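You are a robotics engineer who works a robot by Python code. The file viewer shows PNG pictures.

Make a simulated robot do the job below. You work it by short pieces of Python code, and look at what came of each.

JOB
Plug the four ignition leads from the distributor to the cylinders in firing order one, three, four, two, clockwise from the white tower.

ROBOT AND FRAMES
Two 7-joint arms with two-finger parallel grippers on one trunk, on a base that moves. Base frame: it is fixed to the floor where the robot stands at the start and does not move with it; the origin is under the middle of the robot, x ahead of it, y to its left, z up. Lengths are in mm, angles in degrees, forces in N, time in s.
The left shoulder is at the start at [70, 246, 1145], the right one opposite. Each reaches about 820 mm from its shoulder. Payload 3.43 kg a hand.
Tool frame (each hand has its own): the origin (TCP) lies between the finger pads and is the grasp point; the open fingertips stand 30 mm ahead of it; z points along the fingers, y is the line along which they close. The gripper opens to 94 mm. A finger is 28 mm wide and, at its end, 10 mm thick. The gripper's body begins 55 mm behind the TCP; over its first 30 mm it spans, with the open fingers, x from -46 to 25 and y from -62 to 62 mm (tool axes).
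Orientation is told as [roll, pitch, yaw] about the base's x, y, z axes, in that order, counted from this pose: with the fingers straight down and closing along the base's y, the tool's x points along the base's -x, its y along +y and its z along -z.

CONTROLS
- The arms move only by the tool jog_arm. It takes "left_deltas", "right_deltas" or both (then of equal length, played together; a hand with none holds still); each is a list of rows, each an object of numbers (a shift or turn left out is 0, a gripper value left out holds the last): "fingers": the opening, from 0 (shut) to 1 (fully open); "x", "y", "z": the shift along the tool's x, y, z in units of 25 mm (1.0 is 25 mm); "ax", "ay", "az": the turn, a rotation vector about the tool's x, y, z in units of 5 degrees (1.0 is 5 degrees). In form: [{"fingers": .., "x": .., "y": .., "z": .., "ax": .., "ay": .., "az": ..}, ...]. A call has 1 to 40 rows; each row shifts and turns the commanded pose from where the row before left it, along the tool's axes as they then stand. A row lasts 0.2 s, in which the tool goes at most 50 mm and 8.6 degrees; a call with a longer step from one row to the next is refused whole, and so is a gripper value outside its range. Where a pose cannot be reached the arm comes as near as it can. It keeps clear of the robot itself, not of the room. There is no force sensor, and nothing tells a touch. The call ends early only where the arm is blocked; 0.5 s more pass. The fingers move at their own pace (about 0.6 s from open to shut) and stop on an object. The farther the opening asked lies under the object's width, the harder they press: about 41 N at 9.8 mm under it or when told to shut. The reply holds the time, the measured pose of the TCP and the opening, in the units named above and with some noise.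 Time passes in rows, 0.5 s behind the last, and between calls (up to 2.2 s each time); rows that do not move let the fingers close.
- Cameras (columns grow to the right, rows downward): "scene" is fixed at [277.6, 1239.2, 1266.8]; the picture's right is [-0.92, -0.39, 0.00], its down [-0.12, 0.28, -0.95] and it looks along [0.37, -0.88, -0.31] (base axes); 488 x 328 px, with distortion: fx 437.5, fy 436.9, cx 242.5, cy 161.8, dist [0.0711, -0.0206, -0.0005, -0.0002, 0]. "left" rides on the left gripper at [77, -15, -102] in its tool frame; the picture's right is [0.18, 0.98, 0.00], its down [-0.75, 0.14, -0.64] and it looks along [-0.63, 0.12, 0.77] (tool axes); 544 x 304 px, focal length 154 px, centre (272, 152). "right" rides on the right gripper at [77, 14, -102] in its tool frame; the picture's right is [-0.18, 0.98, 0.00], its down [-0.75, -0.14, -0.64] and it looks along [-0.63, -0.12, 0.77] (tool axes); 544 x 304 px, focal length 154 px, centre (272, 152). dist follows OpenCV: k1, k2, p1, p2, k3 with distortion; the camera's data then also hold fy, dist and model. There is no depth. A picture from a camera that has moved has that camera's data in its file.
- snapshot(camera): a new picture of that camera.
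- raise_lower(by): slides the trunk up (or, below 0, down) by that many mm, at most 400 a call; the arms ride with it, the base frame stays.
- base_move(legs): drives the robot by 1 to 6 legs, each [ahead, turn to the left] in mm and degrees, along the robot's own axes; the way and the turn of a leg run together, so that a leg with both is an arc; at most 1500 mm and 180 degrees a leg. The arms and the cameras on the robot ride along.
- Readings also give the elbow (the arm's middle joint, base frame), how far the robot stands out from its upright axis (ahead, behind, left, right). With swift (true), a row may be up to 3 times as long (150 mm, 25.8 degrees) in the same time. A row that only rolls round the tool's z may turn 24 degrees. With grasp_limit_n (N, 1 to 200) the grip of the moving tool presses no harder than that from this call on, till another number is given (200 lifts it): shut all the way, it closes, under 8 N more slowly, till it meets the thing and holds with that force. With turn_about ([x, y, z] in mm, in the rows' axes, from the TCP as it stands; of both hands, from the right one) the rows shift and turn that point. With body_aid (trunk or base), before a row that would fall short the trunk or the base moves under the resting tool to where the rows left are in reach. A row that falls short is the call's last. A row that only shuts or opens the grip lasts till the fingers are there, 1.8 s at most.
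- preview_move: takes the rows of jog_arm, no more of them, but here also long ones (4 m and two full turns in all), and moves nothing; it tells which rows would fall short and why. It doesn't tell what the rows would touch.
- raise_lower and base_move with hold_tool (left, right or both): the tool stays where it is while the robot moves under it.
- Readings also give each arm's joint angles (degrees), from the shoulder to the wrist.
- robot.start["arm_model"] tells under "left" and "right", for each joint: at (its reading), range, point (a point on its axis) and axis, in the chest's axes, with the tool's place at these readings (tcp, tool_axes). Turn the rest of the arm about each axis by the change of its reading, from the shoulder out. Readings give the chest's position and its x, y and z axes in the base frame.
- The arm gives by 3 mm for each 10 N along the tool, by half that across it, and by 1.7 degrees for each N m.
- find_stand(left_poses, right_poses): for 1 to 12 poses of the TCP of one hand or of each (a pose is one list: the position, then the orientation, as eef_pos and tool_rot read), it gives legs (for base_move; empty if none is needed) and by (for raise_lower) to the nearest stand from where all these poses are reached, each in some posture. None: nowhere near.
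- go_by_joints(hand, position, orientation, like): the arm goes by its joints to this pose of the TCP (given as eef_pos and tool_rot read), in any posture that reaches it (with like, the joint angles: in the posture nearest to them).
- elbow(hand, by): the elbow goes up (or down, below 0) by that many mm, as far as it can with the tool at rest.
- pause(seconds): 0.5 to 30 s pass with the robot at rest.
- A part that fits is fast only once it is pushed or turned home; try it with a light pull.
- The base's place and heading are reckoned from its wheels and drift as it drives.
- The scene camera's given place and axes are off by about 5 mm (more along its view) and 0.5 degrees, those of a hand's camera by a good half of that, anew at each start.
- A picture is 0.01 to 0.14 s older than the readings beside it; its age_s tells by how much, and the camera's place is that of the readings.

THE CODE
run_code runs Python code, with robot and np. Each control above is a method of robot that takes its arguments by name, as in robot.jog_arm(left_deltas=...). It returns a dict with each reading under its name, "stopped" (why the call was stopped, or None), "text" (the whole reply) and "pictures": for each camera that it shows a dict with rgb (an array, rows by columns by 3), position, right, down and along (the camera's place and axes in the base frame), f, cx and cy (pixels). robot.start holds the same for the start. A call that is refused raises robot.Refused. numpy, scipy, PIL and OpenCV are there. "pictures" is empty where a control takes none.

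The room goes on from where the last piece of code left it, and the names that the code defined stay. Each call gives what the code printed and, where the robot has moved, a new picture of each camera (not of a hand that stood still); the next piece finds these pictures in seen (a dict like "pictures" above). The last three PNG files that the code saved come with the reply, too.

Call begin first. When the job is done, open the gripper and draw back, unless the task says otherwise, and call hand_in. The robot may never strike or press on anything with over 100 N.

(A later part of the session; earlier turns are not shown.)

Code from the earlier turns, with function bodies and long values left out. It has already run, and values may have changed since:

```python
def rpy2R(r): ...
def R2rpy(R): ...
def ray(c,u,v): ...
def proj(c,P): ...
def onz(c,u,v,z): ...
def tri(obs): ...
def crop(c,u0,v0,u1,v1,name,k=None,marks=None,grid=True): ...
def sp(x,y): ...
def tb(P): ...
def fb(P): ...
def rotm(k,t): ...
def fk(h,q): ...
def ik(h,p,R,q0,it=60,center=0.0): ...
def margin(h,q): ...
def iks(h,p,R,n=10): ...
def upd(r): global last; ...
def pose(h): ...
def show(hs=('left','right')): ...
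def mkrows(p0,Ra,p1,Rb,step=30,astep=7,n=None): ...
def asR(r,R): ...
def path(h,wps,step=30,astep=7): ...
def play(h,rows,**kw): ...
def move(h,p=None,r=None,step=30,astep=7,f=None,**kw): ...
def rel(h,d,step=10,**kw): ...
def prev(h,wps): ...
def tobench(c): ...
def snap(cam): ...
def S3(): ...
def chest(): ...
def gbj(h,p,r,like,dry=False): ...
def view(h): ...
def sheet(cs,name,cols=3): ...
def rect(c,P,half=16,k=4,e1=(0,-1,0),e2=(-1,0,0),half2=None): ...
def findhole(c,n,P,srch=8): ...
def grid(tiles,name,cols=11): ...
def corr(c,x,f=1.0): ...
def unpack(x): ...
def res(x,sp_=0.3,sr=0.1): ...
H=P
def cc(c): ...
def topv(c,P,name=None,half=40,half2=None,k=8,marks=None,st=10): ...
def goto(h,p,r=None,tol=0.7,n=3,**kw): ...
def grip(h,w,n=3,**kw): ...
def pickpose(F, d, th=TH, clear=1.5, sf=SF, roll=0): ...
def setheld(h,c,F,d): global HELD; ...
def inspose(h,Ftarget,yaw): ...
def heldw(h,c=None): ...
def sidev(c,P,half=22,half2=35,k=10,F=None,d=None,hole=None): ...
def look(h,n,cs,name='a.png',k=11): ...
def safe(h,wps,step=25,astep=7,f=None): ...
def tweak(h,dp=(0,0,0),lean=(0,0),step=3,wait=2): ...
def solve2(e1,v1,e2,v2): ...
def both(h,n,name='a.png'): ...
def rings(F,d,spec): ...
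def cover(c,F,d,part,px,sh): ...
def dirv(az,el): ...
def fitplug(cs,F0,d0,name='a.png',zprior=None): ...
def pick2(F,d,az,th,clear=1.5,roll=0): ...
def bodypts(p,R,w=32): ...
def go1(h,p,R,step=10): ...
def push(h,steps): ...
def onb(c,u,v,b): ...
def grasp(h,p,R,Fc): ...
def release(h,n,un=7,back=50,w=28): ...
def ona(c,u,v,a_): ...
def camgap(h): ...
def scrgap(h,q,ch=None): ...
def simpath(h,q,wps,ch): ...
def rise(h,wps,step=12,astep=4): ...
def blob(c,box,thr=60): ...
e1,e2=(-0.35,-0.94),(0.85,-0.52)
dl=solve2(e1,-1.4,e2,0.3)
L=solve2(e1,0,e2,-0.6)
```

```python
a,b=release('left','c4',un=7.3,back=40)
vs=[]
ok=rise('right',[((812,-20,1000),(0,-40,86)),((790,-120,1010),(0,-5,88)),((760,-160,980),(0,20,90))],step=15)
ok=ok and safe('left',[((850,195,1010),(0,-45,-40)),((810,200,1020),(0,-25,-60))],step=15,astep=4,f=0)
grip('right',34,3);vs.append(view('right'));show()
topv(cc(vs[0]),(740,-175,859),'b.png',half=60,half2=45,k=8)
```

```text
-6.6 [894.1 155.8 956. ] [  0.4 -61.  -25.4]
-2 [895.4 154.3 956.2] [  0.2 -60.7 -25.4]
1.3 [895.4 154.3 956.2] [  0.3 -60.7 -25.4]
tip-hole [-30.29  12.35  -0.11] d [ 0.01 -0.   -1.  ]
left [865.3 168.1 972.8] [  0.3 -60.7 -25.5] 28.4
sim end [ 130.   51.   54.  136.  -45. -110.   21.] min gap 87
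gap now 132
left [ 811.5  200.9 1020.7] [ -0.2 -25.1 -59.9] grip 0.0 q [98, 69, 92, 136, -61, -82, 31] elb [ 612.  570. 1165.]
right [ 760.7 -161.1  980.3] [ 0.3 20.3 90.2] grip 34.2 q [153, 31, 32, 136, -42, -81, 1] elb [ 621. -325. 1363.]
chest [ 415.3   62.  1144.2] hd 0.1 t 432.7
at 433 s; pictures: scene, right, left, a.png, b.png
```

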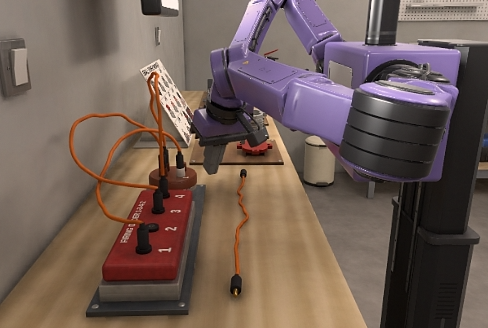

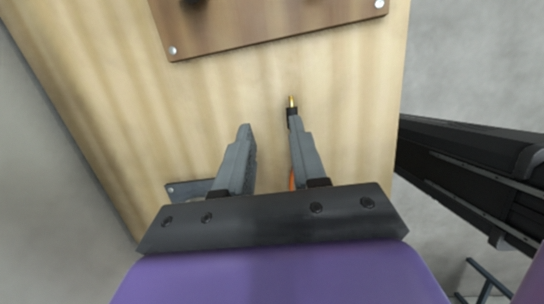

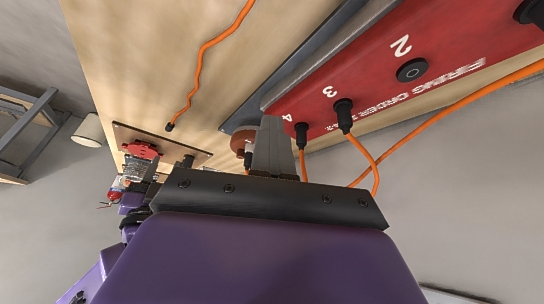

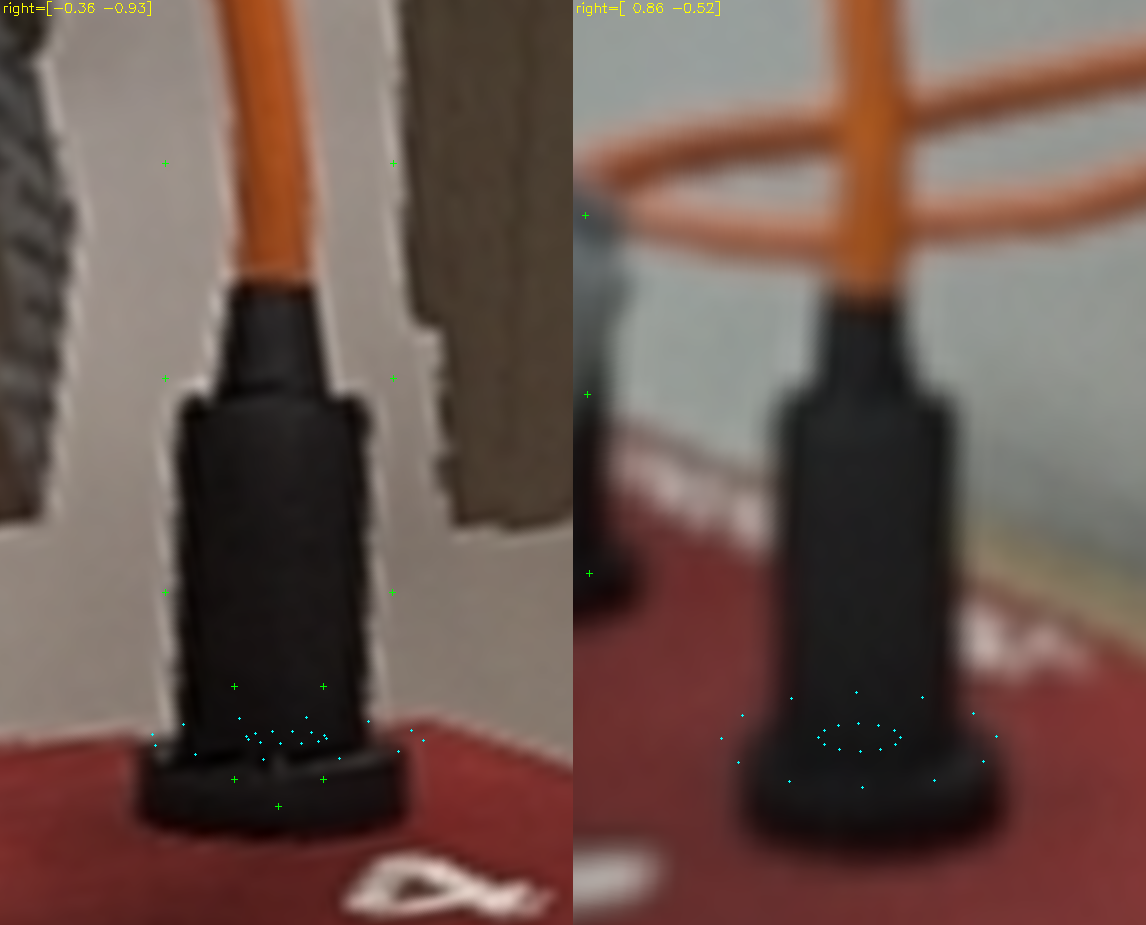

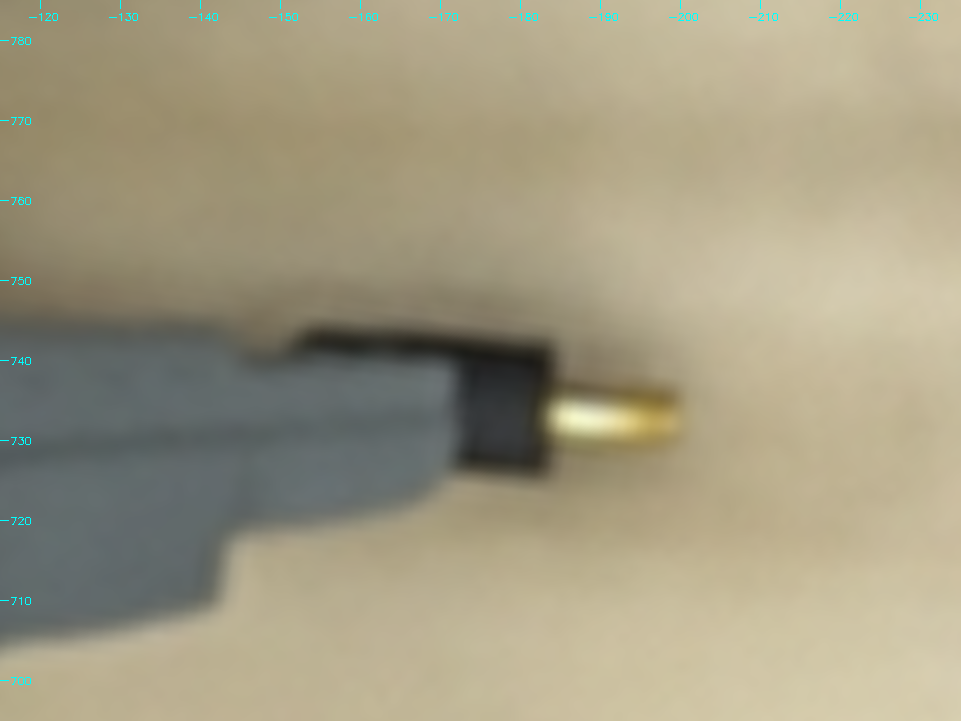

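```python
p,R=pick2((734,-184,859),dirv(-93,0),-93,30)
if safe('right',[(p+[0,0,35],R)],step=15,astep=4):
    robot.pause(seconds=0.5);a=view('right');show(['right'])
    F,d=fitplug([a],(734,-184,859),dirv(-93,0),zprior=859)
    topv(cc(a),(735,-170,859),'b.png',half=60,half2=45,k=8)
```

```text
right [ 734.8 -153.7  919.3] [ 0.  30.  86.7] grip 34.2 q [142, 16, 32, 136, -48, -75, 16] elb [ 677. -248. 1355.]
chest [ 415.1   61.9 1144.1] hd 0.1 t 434.4
F [ 735.22 -183.8   859.07] az,el [-94.3   2.2] shifts [-0.04  0.  ]
at 435 s; pictures: scene, right, a.png, b.png
```

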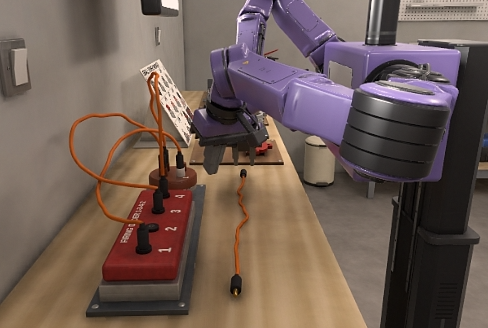

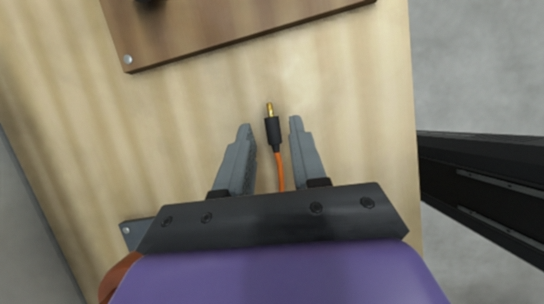

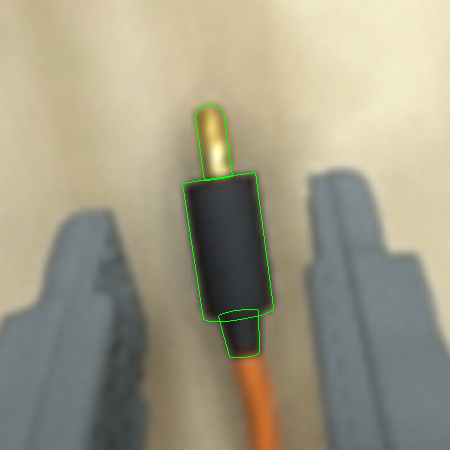

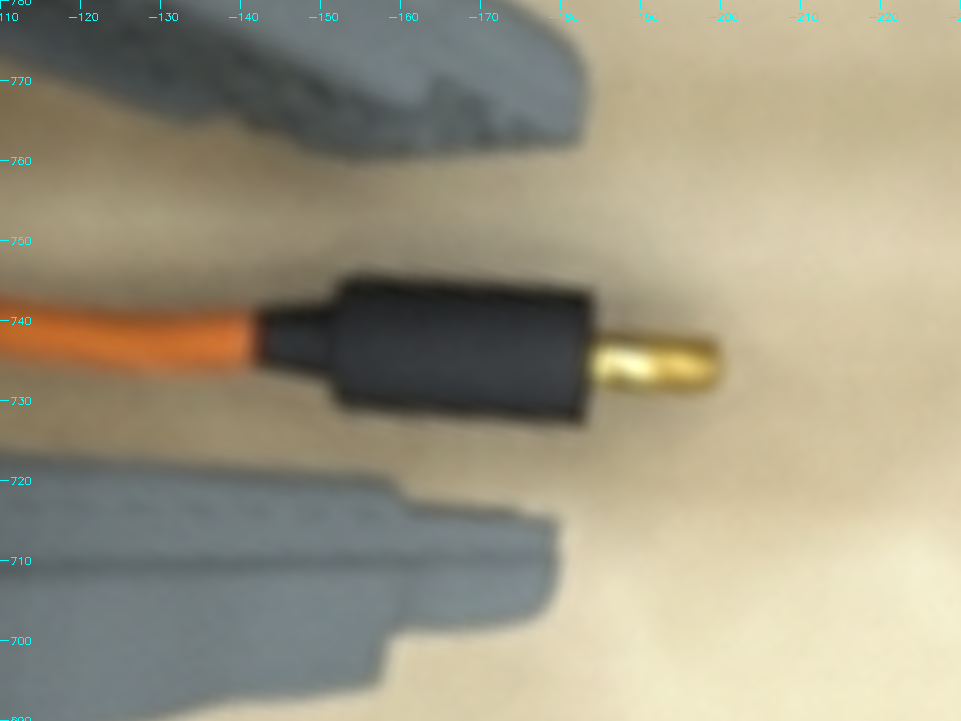

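```python
p,R=pick2(F,d,-94,30)
b=grasp('right',p,R,(735,-170))
```

```text
err [ 0.87 -0.39 10.62]
err [-1.53  0.61  0.12]
right [ 736.  -152.5  884.8] [ 0.  30.  86.3] grip 16.3 q [136, 12, 30, 133, -53, -71, 19] elb [ 701. -233. 1330.]
chest [ 415.3   62.  1144.5] hd 0.1 t 438.7
at 439 s; pictures: scene, right, a.png
```

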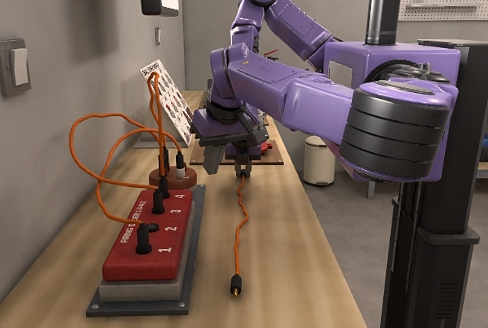

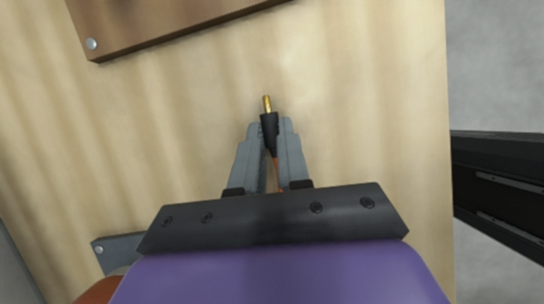

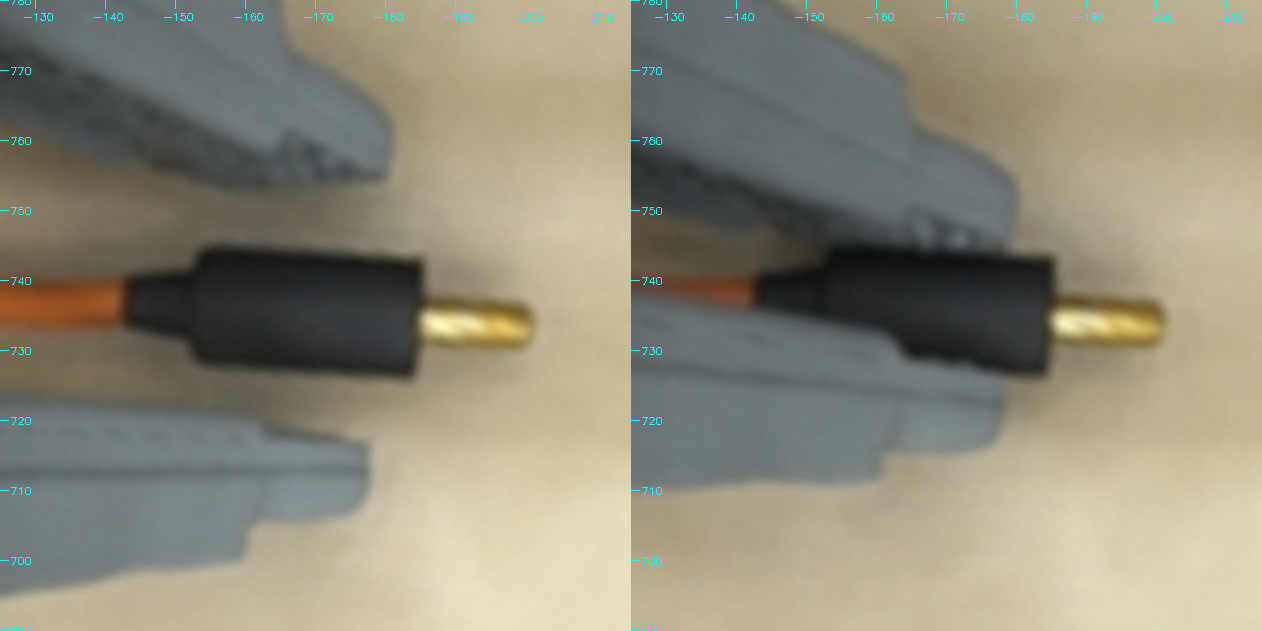

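```python
setheld('right',b,(734.7,-185,860),dirv(-93.8,0))
p,R=pose('right')
ok=rise('right',[(p+[15,3,45],R),((860,-150,975),(0,0,85))],step=15)
ok=ok and safe('left',[((785,90,1020),(0,-25,-58)),((778,-20,995),(0,-40,-55))],step=15,astep=4)
p1,R1=inspose('right',H['t2']+[0,0,42],72)
ok=ok and rise('right',[((872,-115,1015),(0,-50,75)),(p1,R1)],step=12)
show()
if ok:
    p1,R1=inspose('right',H['t2']+[0,0,24],72);go1('right',p1,R1,6);robot.pause(seconds=0.5)
    a,b=both('right','t2')
```

```text
held (array([15.79, -0.78, 37.75]), array([0.87, 0.  , 0.5 ]))
sim end [120.  55.  60. 117. -49. -94.  -0.] min gap 62
gap now 62
sim end [105.  70.  68. 123. -42. -32. -39.] min gap 60
gap now 124
left [777.9 -20.1 995.3] [  0.3 -39.8 -55.3] grip 0.0 q [93, 27, 87, 130, -101, -74, 78] elb [ 759.  413. 1158.]
right [ 883.6  -51.4 1013.6] [  0.3 -59.8  71.2] grip 16.3 q [122, 66, 48, 123, -29, -27, -51] elb [ 611. -439. 1203.]
chest [ 414.5   61.  1145.3] hd 0.1 t 449.7
tip-hole [ 2.12 -0.48  7.16] d [-0.01 -0.   -1.  ]
right [887.3 -52.6 994.3] [  0.4 -59.8  71.8] 16.3
at 452 s; pictures: scene, right, left, a.png
```

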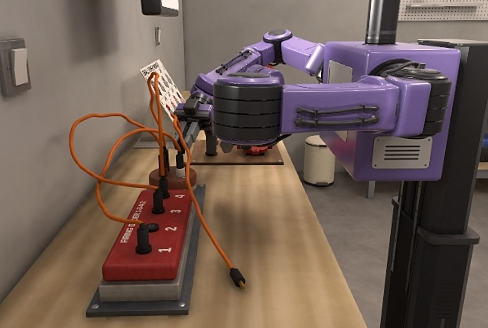

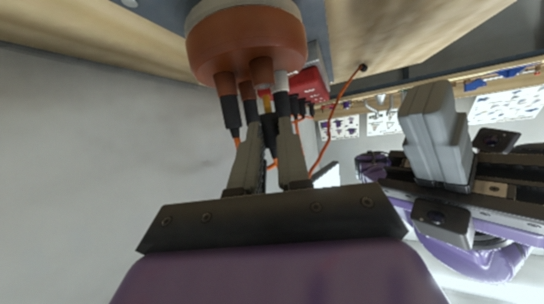

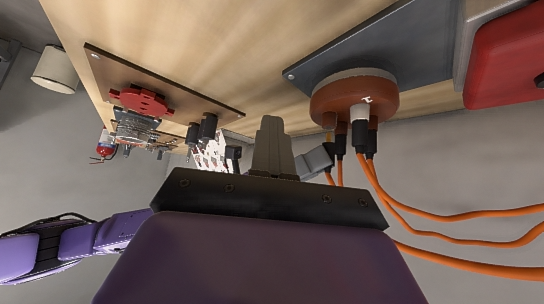

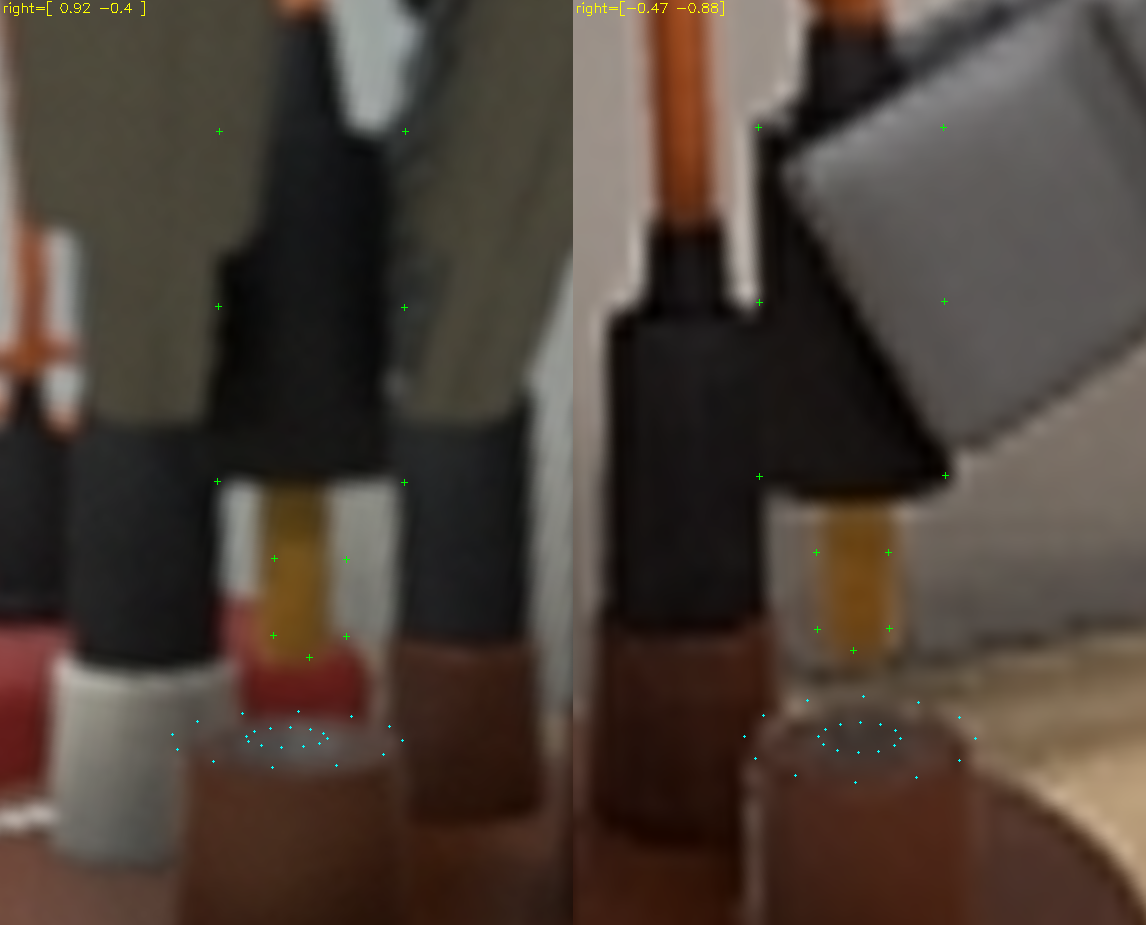

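```python
e1,e2=(0.92,-0.4),(-0.47,-0.88)
dl=solve2(e1,0.1,e2,0);L=solve2(e1,-0.6,e2,1.1)
tweak('right',(-dl[0],-dl[1],-3.5),lean=L,wait=4)
a,b=both('right','t2')
```

```text
tip-hole [1.79 0.22 5.15] d [ 0.01  0.01 -1.  ]
right [886.1 -52.6 991.8] [ -1.1 -60.9  73.1] 16.3
at 453 s; pictures: scene, right, a.png
```

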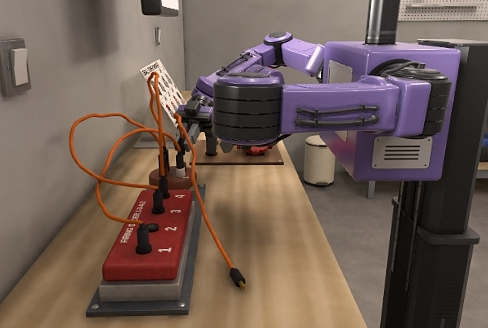

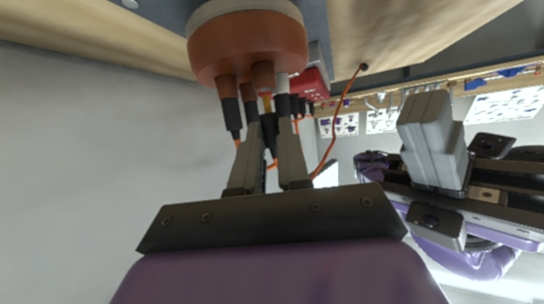

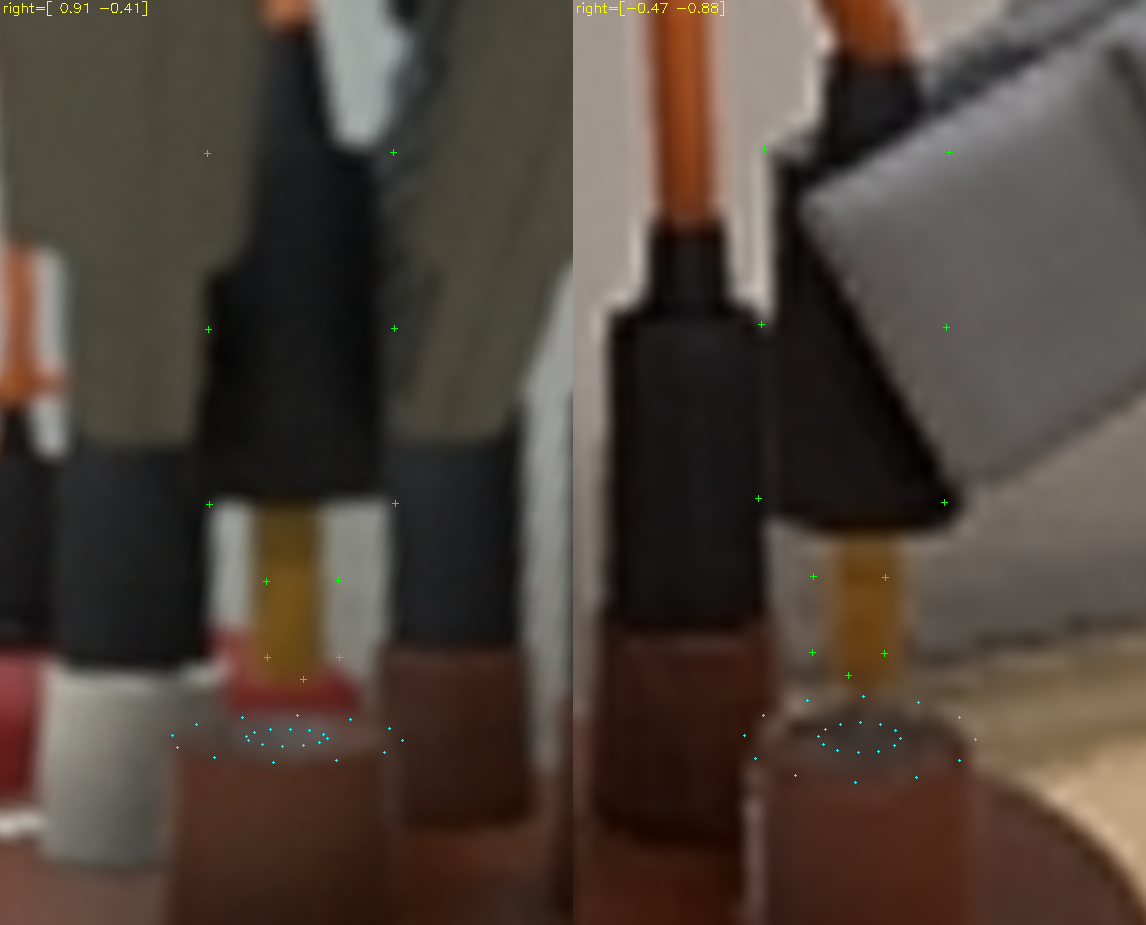

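```python
dl=solve2(e1,0.4,e2,0.6)
tweak('right',(-dl[0],-dl[1],-1),wait=2)
tweak('right',(0,0,-7.5),step=1.5)
a,b=both('right','t2')
```

```text
tip-hole [ 1.38  0.27 -2.36] d [ 0.01  0.02 -1.  ]
right [885.6 -52.7 984.2] [ -1.2 -61.1  73.2] 16.3
at 455 s; pictures: scene, right, a.png
```

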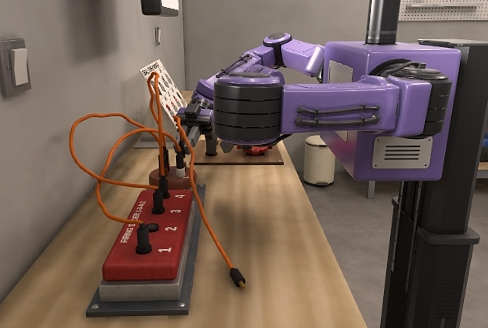

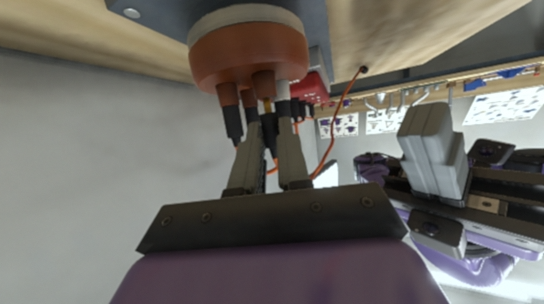

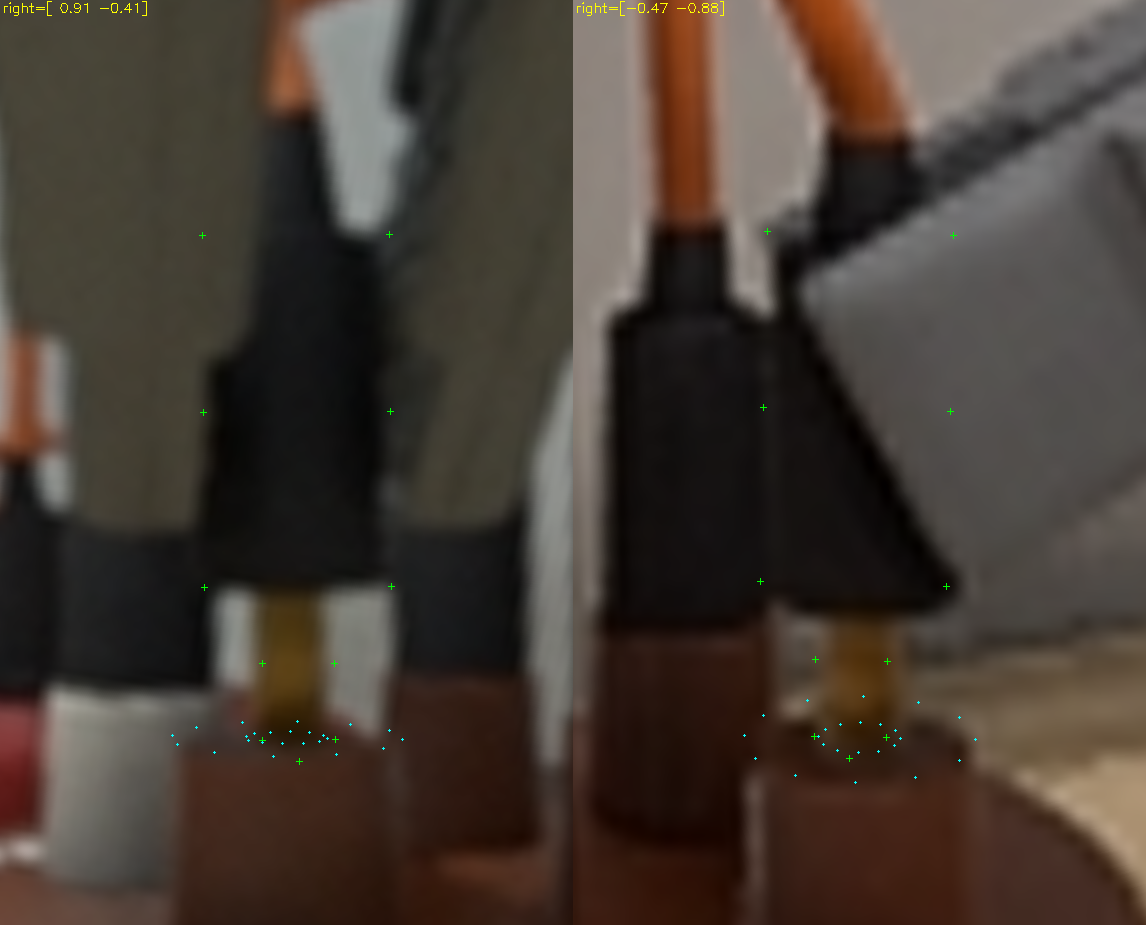

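```python
z0=pose('right')[0][2]
tweak('right',(-0.1,0.3,0),wait=0)
push('right',[5])
if z0-pose('right')[0][2]>3: push('right',[7,5,2,1.5])
a,b=both('right','t2')
```

```text
5 [885.  -53.4 978.9] [ -1.  -61.   73.1]
7 [884.7 -54.1 975.3] [ -1.5 -61.4  73.2]
5 [884.9 -54.9 968.9] [ -1.3 -61.5  73.4]
2 [884.9 -55.  968.8] [ -1.6 -61.7  73.3]
1.5 [884.8 -55.  968.7] [ -1.4 -61.8  73.4]
tip-hole [  0.75  -1.54 -17.54] d [ 0.02  0.03 -1.  ]
right [884.8 -55.  968.7] [ -1.4 -61.8  73.4] 16.3
at 461 s; pictures: scene, right, a.png
```

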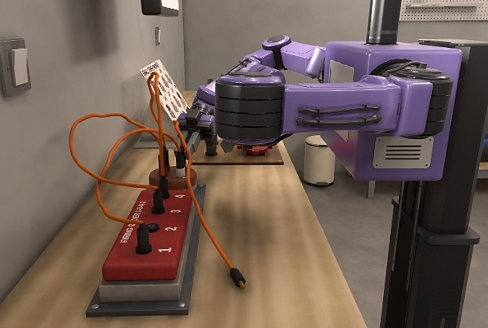

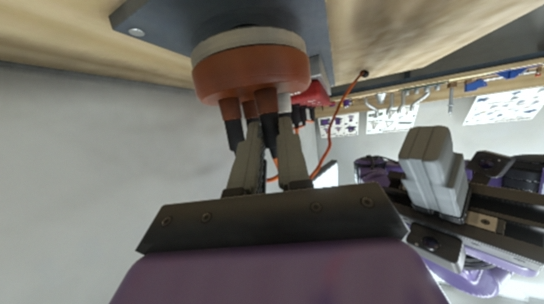

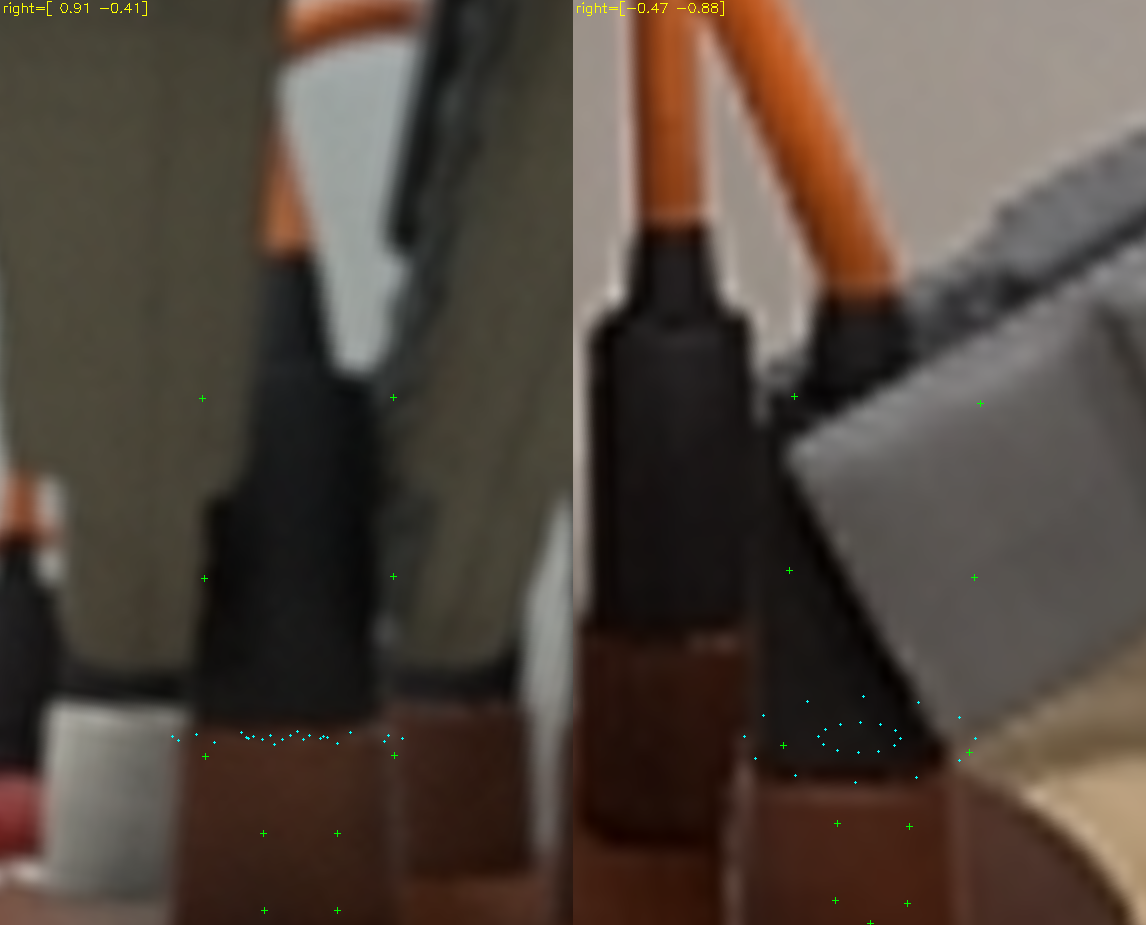

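```python
a,b=release('right','t2',un=7,back=60)
vs=[]
ok=safe('left',[((770,70,1030),(0,-20,-58)),((760,220,1060),(0,0,-62)),((770,350,1000),(0,5,-65))],step=15,astep=5,f=0.36)
if ok:
    robot.pause(seconds=0.5);vs.append(view('left'))
    topv(cc(vs[0]),(770,370,859),'b.png',half=70,half2=55,k=7)
show()
```

```text
-6.3 [885.1 -54.8 968.9] [ -1.  -61.3  72.9]
-2 [885.2 -54.6 969. ] [ -1.  -61.1  73. ]
1.3 [885.2 -54.6 969. ] [ -1.1 -60.9  72.9]
tip-hole [-15.12 -50.15  11.  ] d [ 0.01  0.01 -1.  ]
right [ 869.1 -103.   997.6] [ -1.2 -61.   73.1] 28.2
left [769.7 350.2 999.2] [ -0.2   4.8 -65. ] grip 34.1 q [110, 81, 78, 135, -41, -122, 31] elb [ 556.  588. 1166.]
right [ 869.3 -103.2  997.4] [ -1.1 -61.   73. ] grip 28.2 q [119, 78, 49, 124, -29, -35, -56] elb [ 562. -463. 1166.]
chest [ 414.7   61.3 1145.5] hd 0.1 t 472.8
at 473 s; pictures: scene, right, left, a.png, b.png
```

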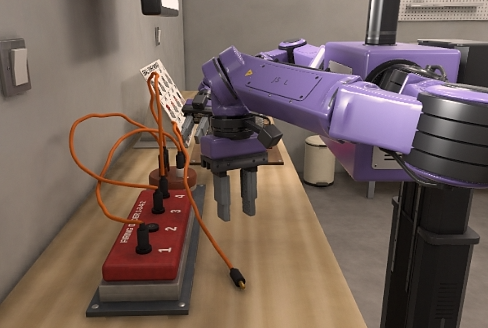

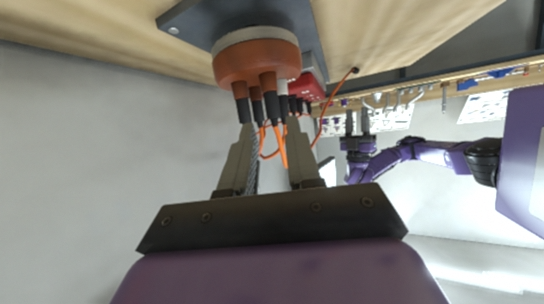

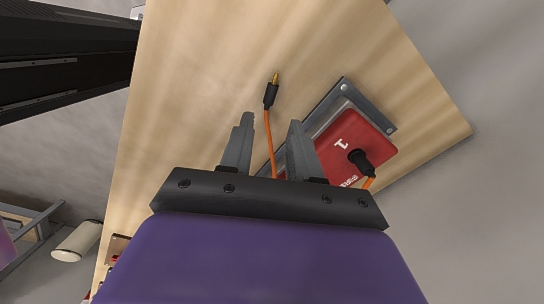

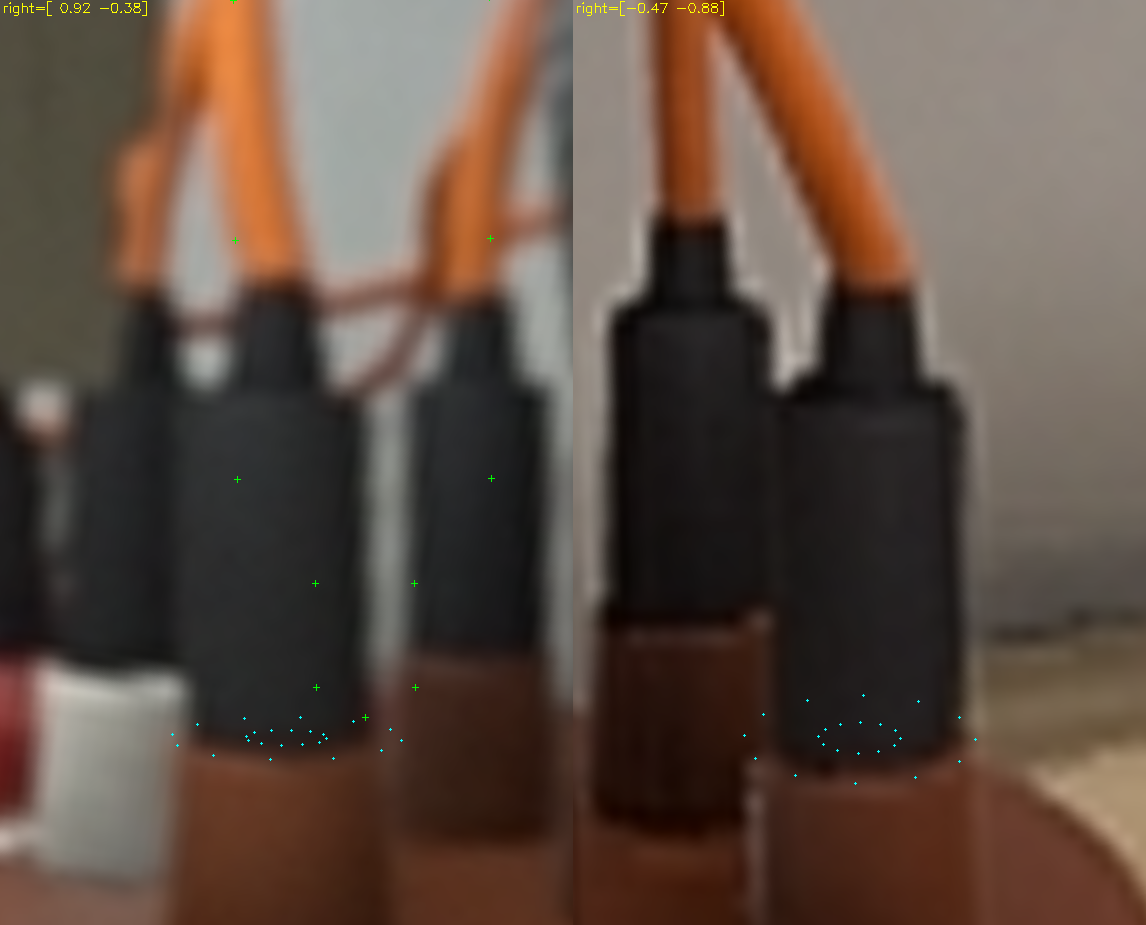

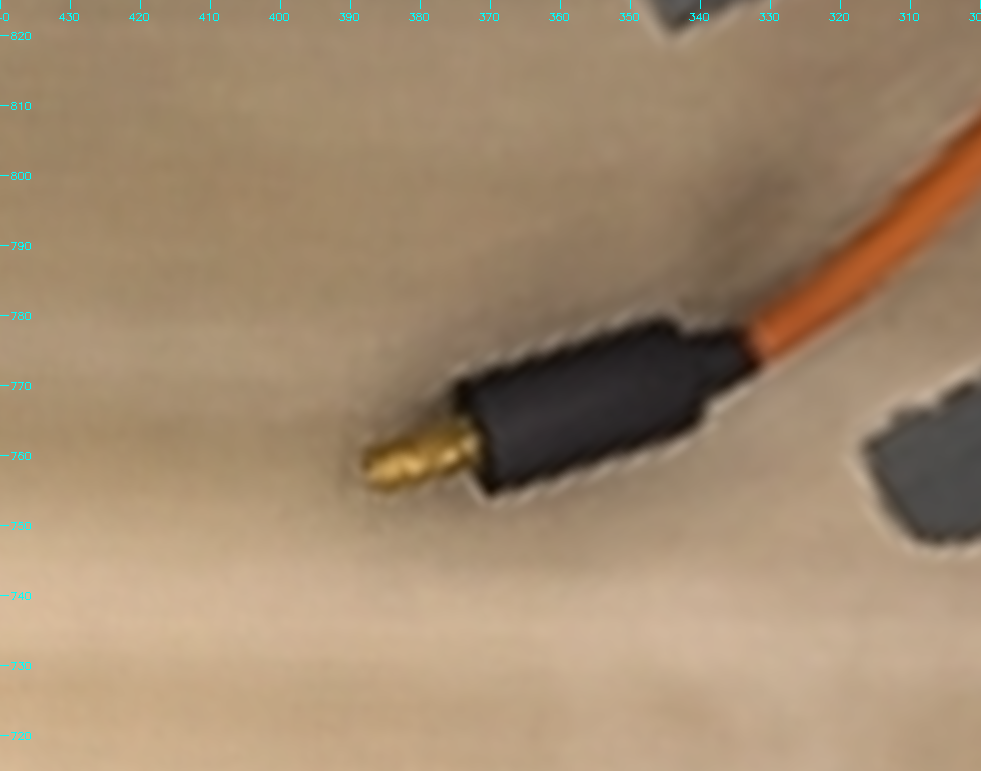

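```python
p,R=pick2((762.5,372,859),dirv(107.5,0),107.5,30)
if safe('left',[(p+[0,0,35],R)],step=15,astep=4):
    robot.pause(seconds=0.5);a=view('left');show(['left'])
    F,d=fitplug([vs[0],a],(762.5,372,859),dirv(107.5,0),zprior=859)
    topv(cc(a),(768,355,859),'b.png',half=60,half2=45,k=8)
```

```text
left [771.8 342.9 918.8] [  0.   29.8 -72.6] grip 34.1 q [100, 60, 68, 129, -46, -136, 46] elb [ 651.  544. 1163.]
chest [ 414.7   60.5 1146.3] hd 0.1 t 475.3
F [760.75 373.22 859.16] az,el [108.46   1.83] shifts [ 0.63  0.53 -0.25 -0.14]
at 476 s; pictures: scene, left, a.png, b.png
```

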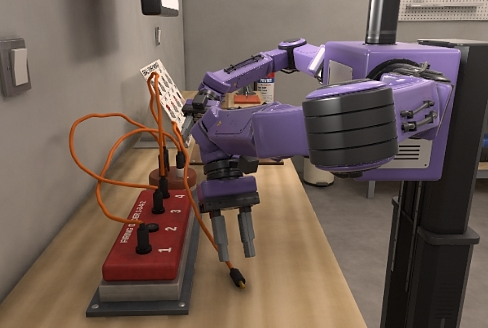

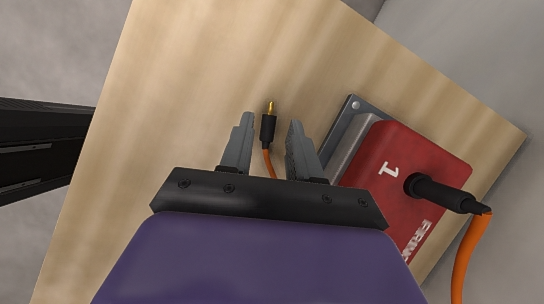

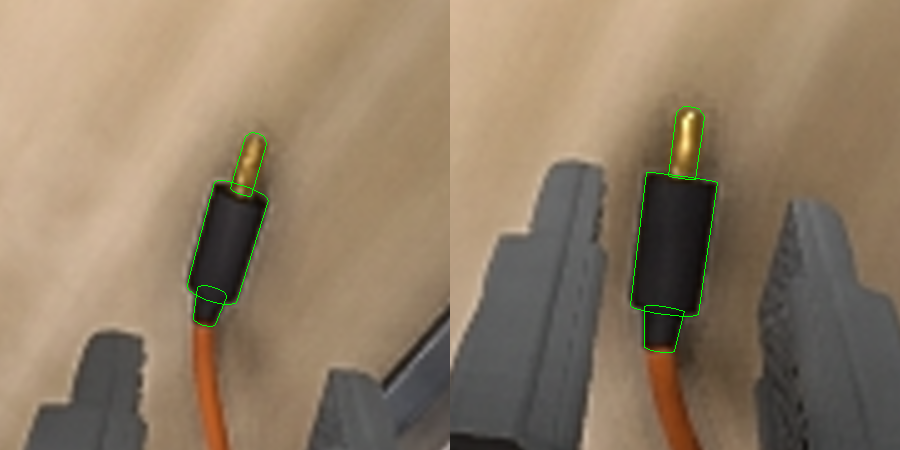

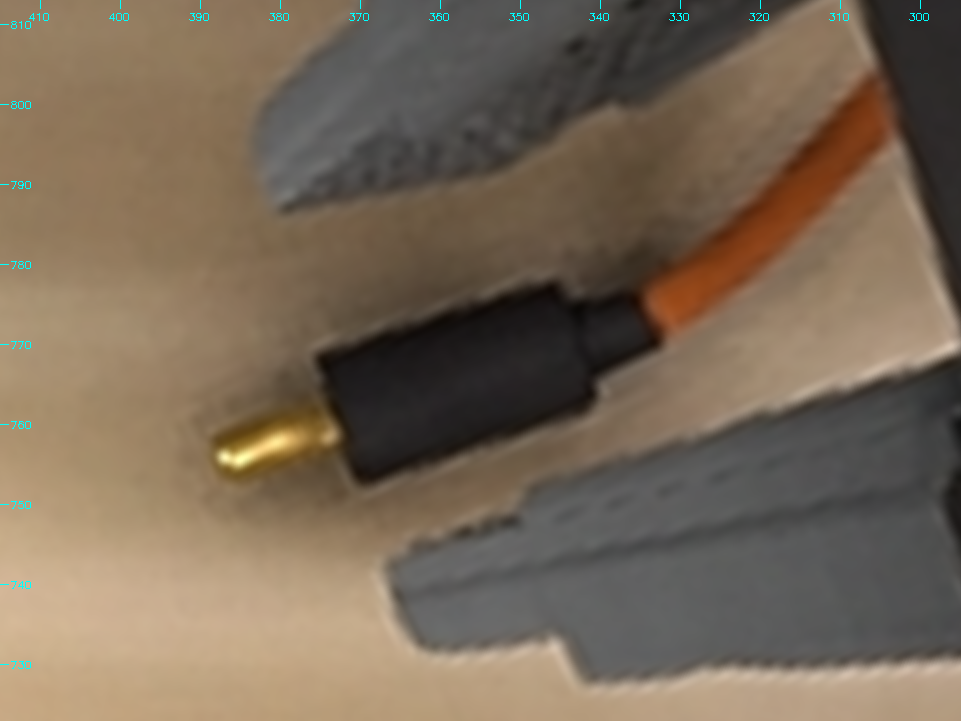

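```python
p,R=pick2(F+[0.2,-0.6,0],d,108,30)
b=grasp('left',p,R,(766,360))
```

```text
err [ 0.13 -0.89 11.62]
err [-0.05  2.28 -0.58]
left [770.6 345.8 884.1] [ -0.   30.1 -72.1] grip 15.5 q [94, 59, 68, 127, -54, -130, 44] elb [ 657.  538. 1145.]
chest [ 414.9   60.4 1146.3] hd 0.1 t 479.2
at 479 s; pictures: scene, left, a.png
```

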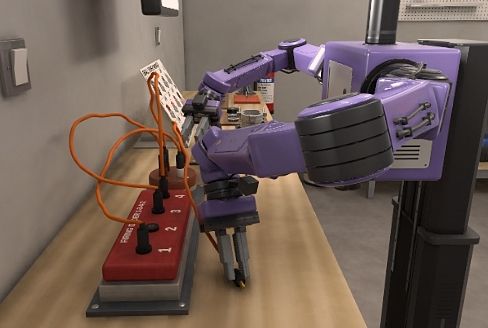

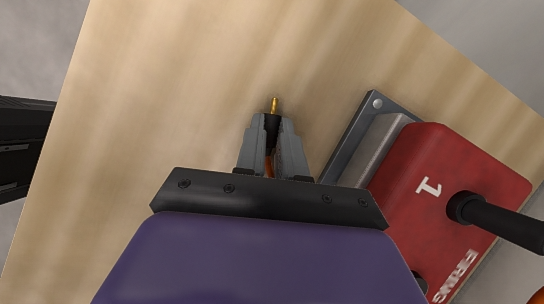

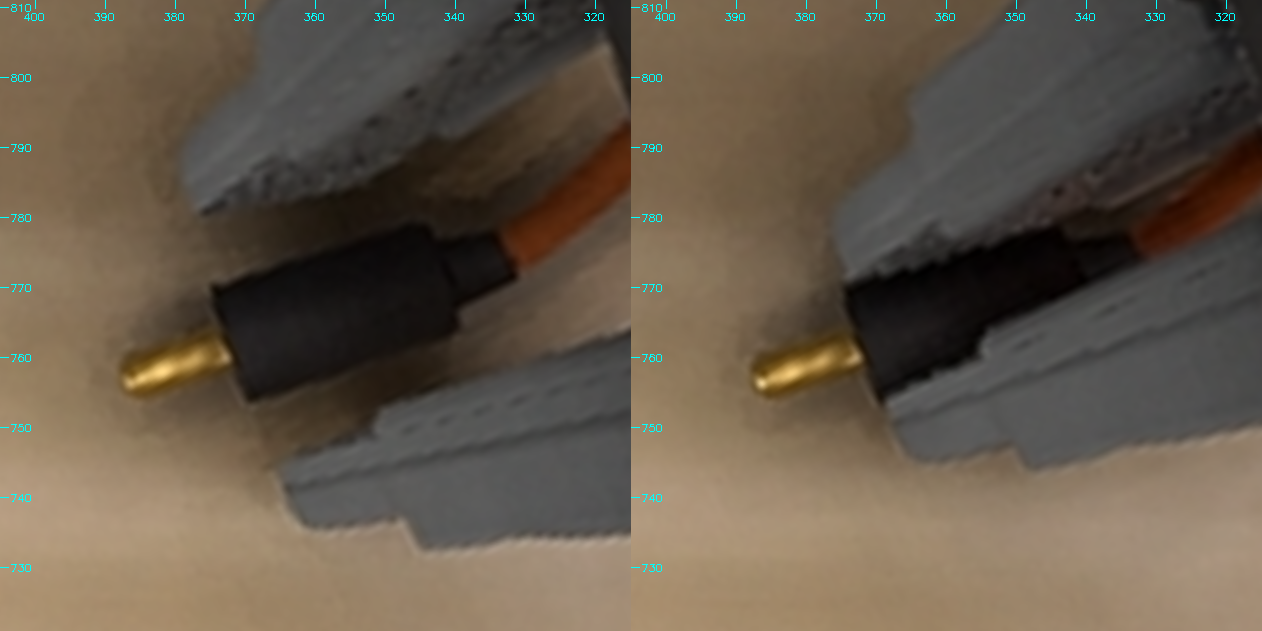

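```python
grip('left',28,3)
rel('left',-3*dirv(108,0)+[0,0,0.3],step=2);play('left',[{}])
a=view('left');grip('left',0,4);b=view('left');show(['left'])
grid([topv(cc(c),(766,360,859),half=45,half2=35,k=7) for c in(a,b)],'a.png',2)
```

```text
left [772.2 341.3 884. ] [ -0.   30.1 -72.1] grip 15.5 q [94, 58, 68, 127, -54, -130, 44] elb [ 660.  539. 1149.]
chest [ 414.9   60.4 1146.3] hd 0.1 t 483.0
at 483 s; pictures: scene, a.png
```

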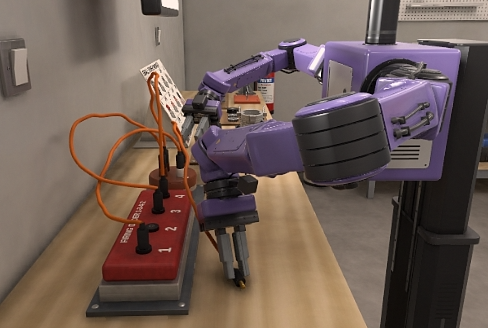

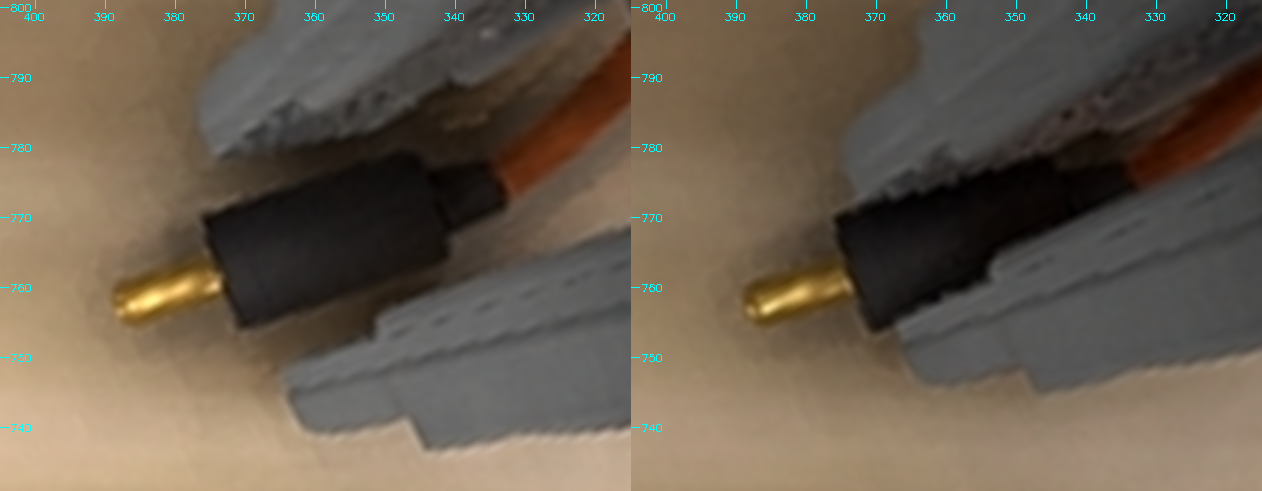

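```python
setheld('left',b,(762,373.3,859),dirv(108,0))
p1,R1=inspose('left',H['c2']+[0,0,45],-25);print(p1)
p,R=pose('left')
ok=safe('left',[(p+[15,-3,60],(0,22,-72)),((840,335,1020),(0,-20,-60)),((885,312,1025),(0,-55,-32)),(p1,R1)],step=15,astep=4)
show()
```

```text
held (array([16.51,  0.14, 38.47]), array([ 0.87, -0.  ,  0.5 ]))
[ 893.76  307.19 1004.72]
left [ 893.1  306.9 1003.6] [  0.2 -60.1 -25.3] grip 15.5 q [95, 94, 75, 140, -126, -36, 54] elb [ 493.  600. 1139.]
right [ 869.3 -102.8  997.5] [ -1.1 -61.1  73. ] grip 28.2 q [119, 78, 49, 124, -29, -35, -56] elb [ 563. -465. 1168.]
chest [ 414.2   61.3 1146.7] hd 0.1 t 489.9
at 490 s; pictures: scene, left
```

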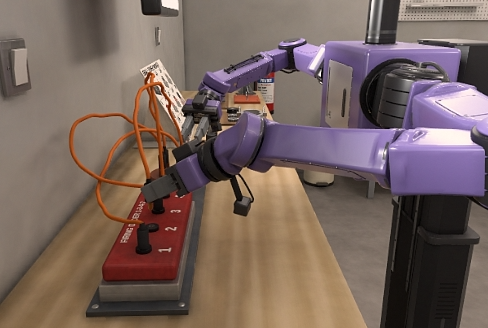

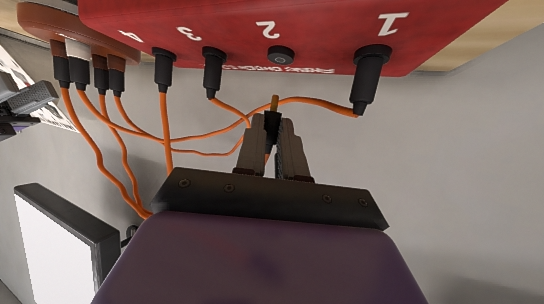

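```python
grip('right',0,2)
ok=rise('right',[((815,-105,1005),(0,-48,86)),((810,20,995),(0,-42,86)),((822,218,988),(0,-42,86))],step=15)
if ok:
    p1,R1=inspose('left',H['c2']+[0,0,23],-25);go1('left',p1,R1,6);robot.pause(seconds=0.5)
    a,b=both('left','c2')
```

```text
sim end [108.  14.  71. 105. -67. -35.   9.] min gap 107
gap now 104
tip-hole [-0.7   0.89  7.85] d [-0.01  0.   -1.  ]
left [893.3 308.  983.7] [  0.1 -59.6 -25.1] 15.5
at 499 s; pictures: scene, right, left, a.png
```

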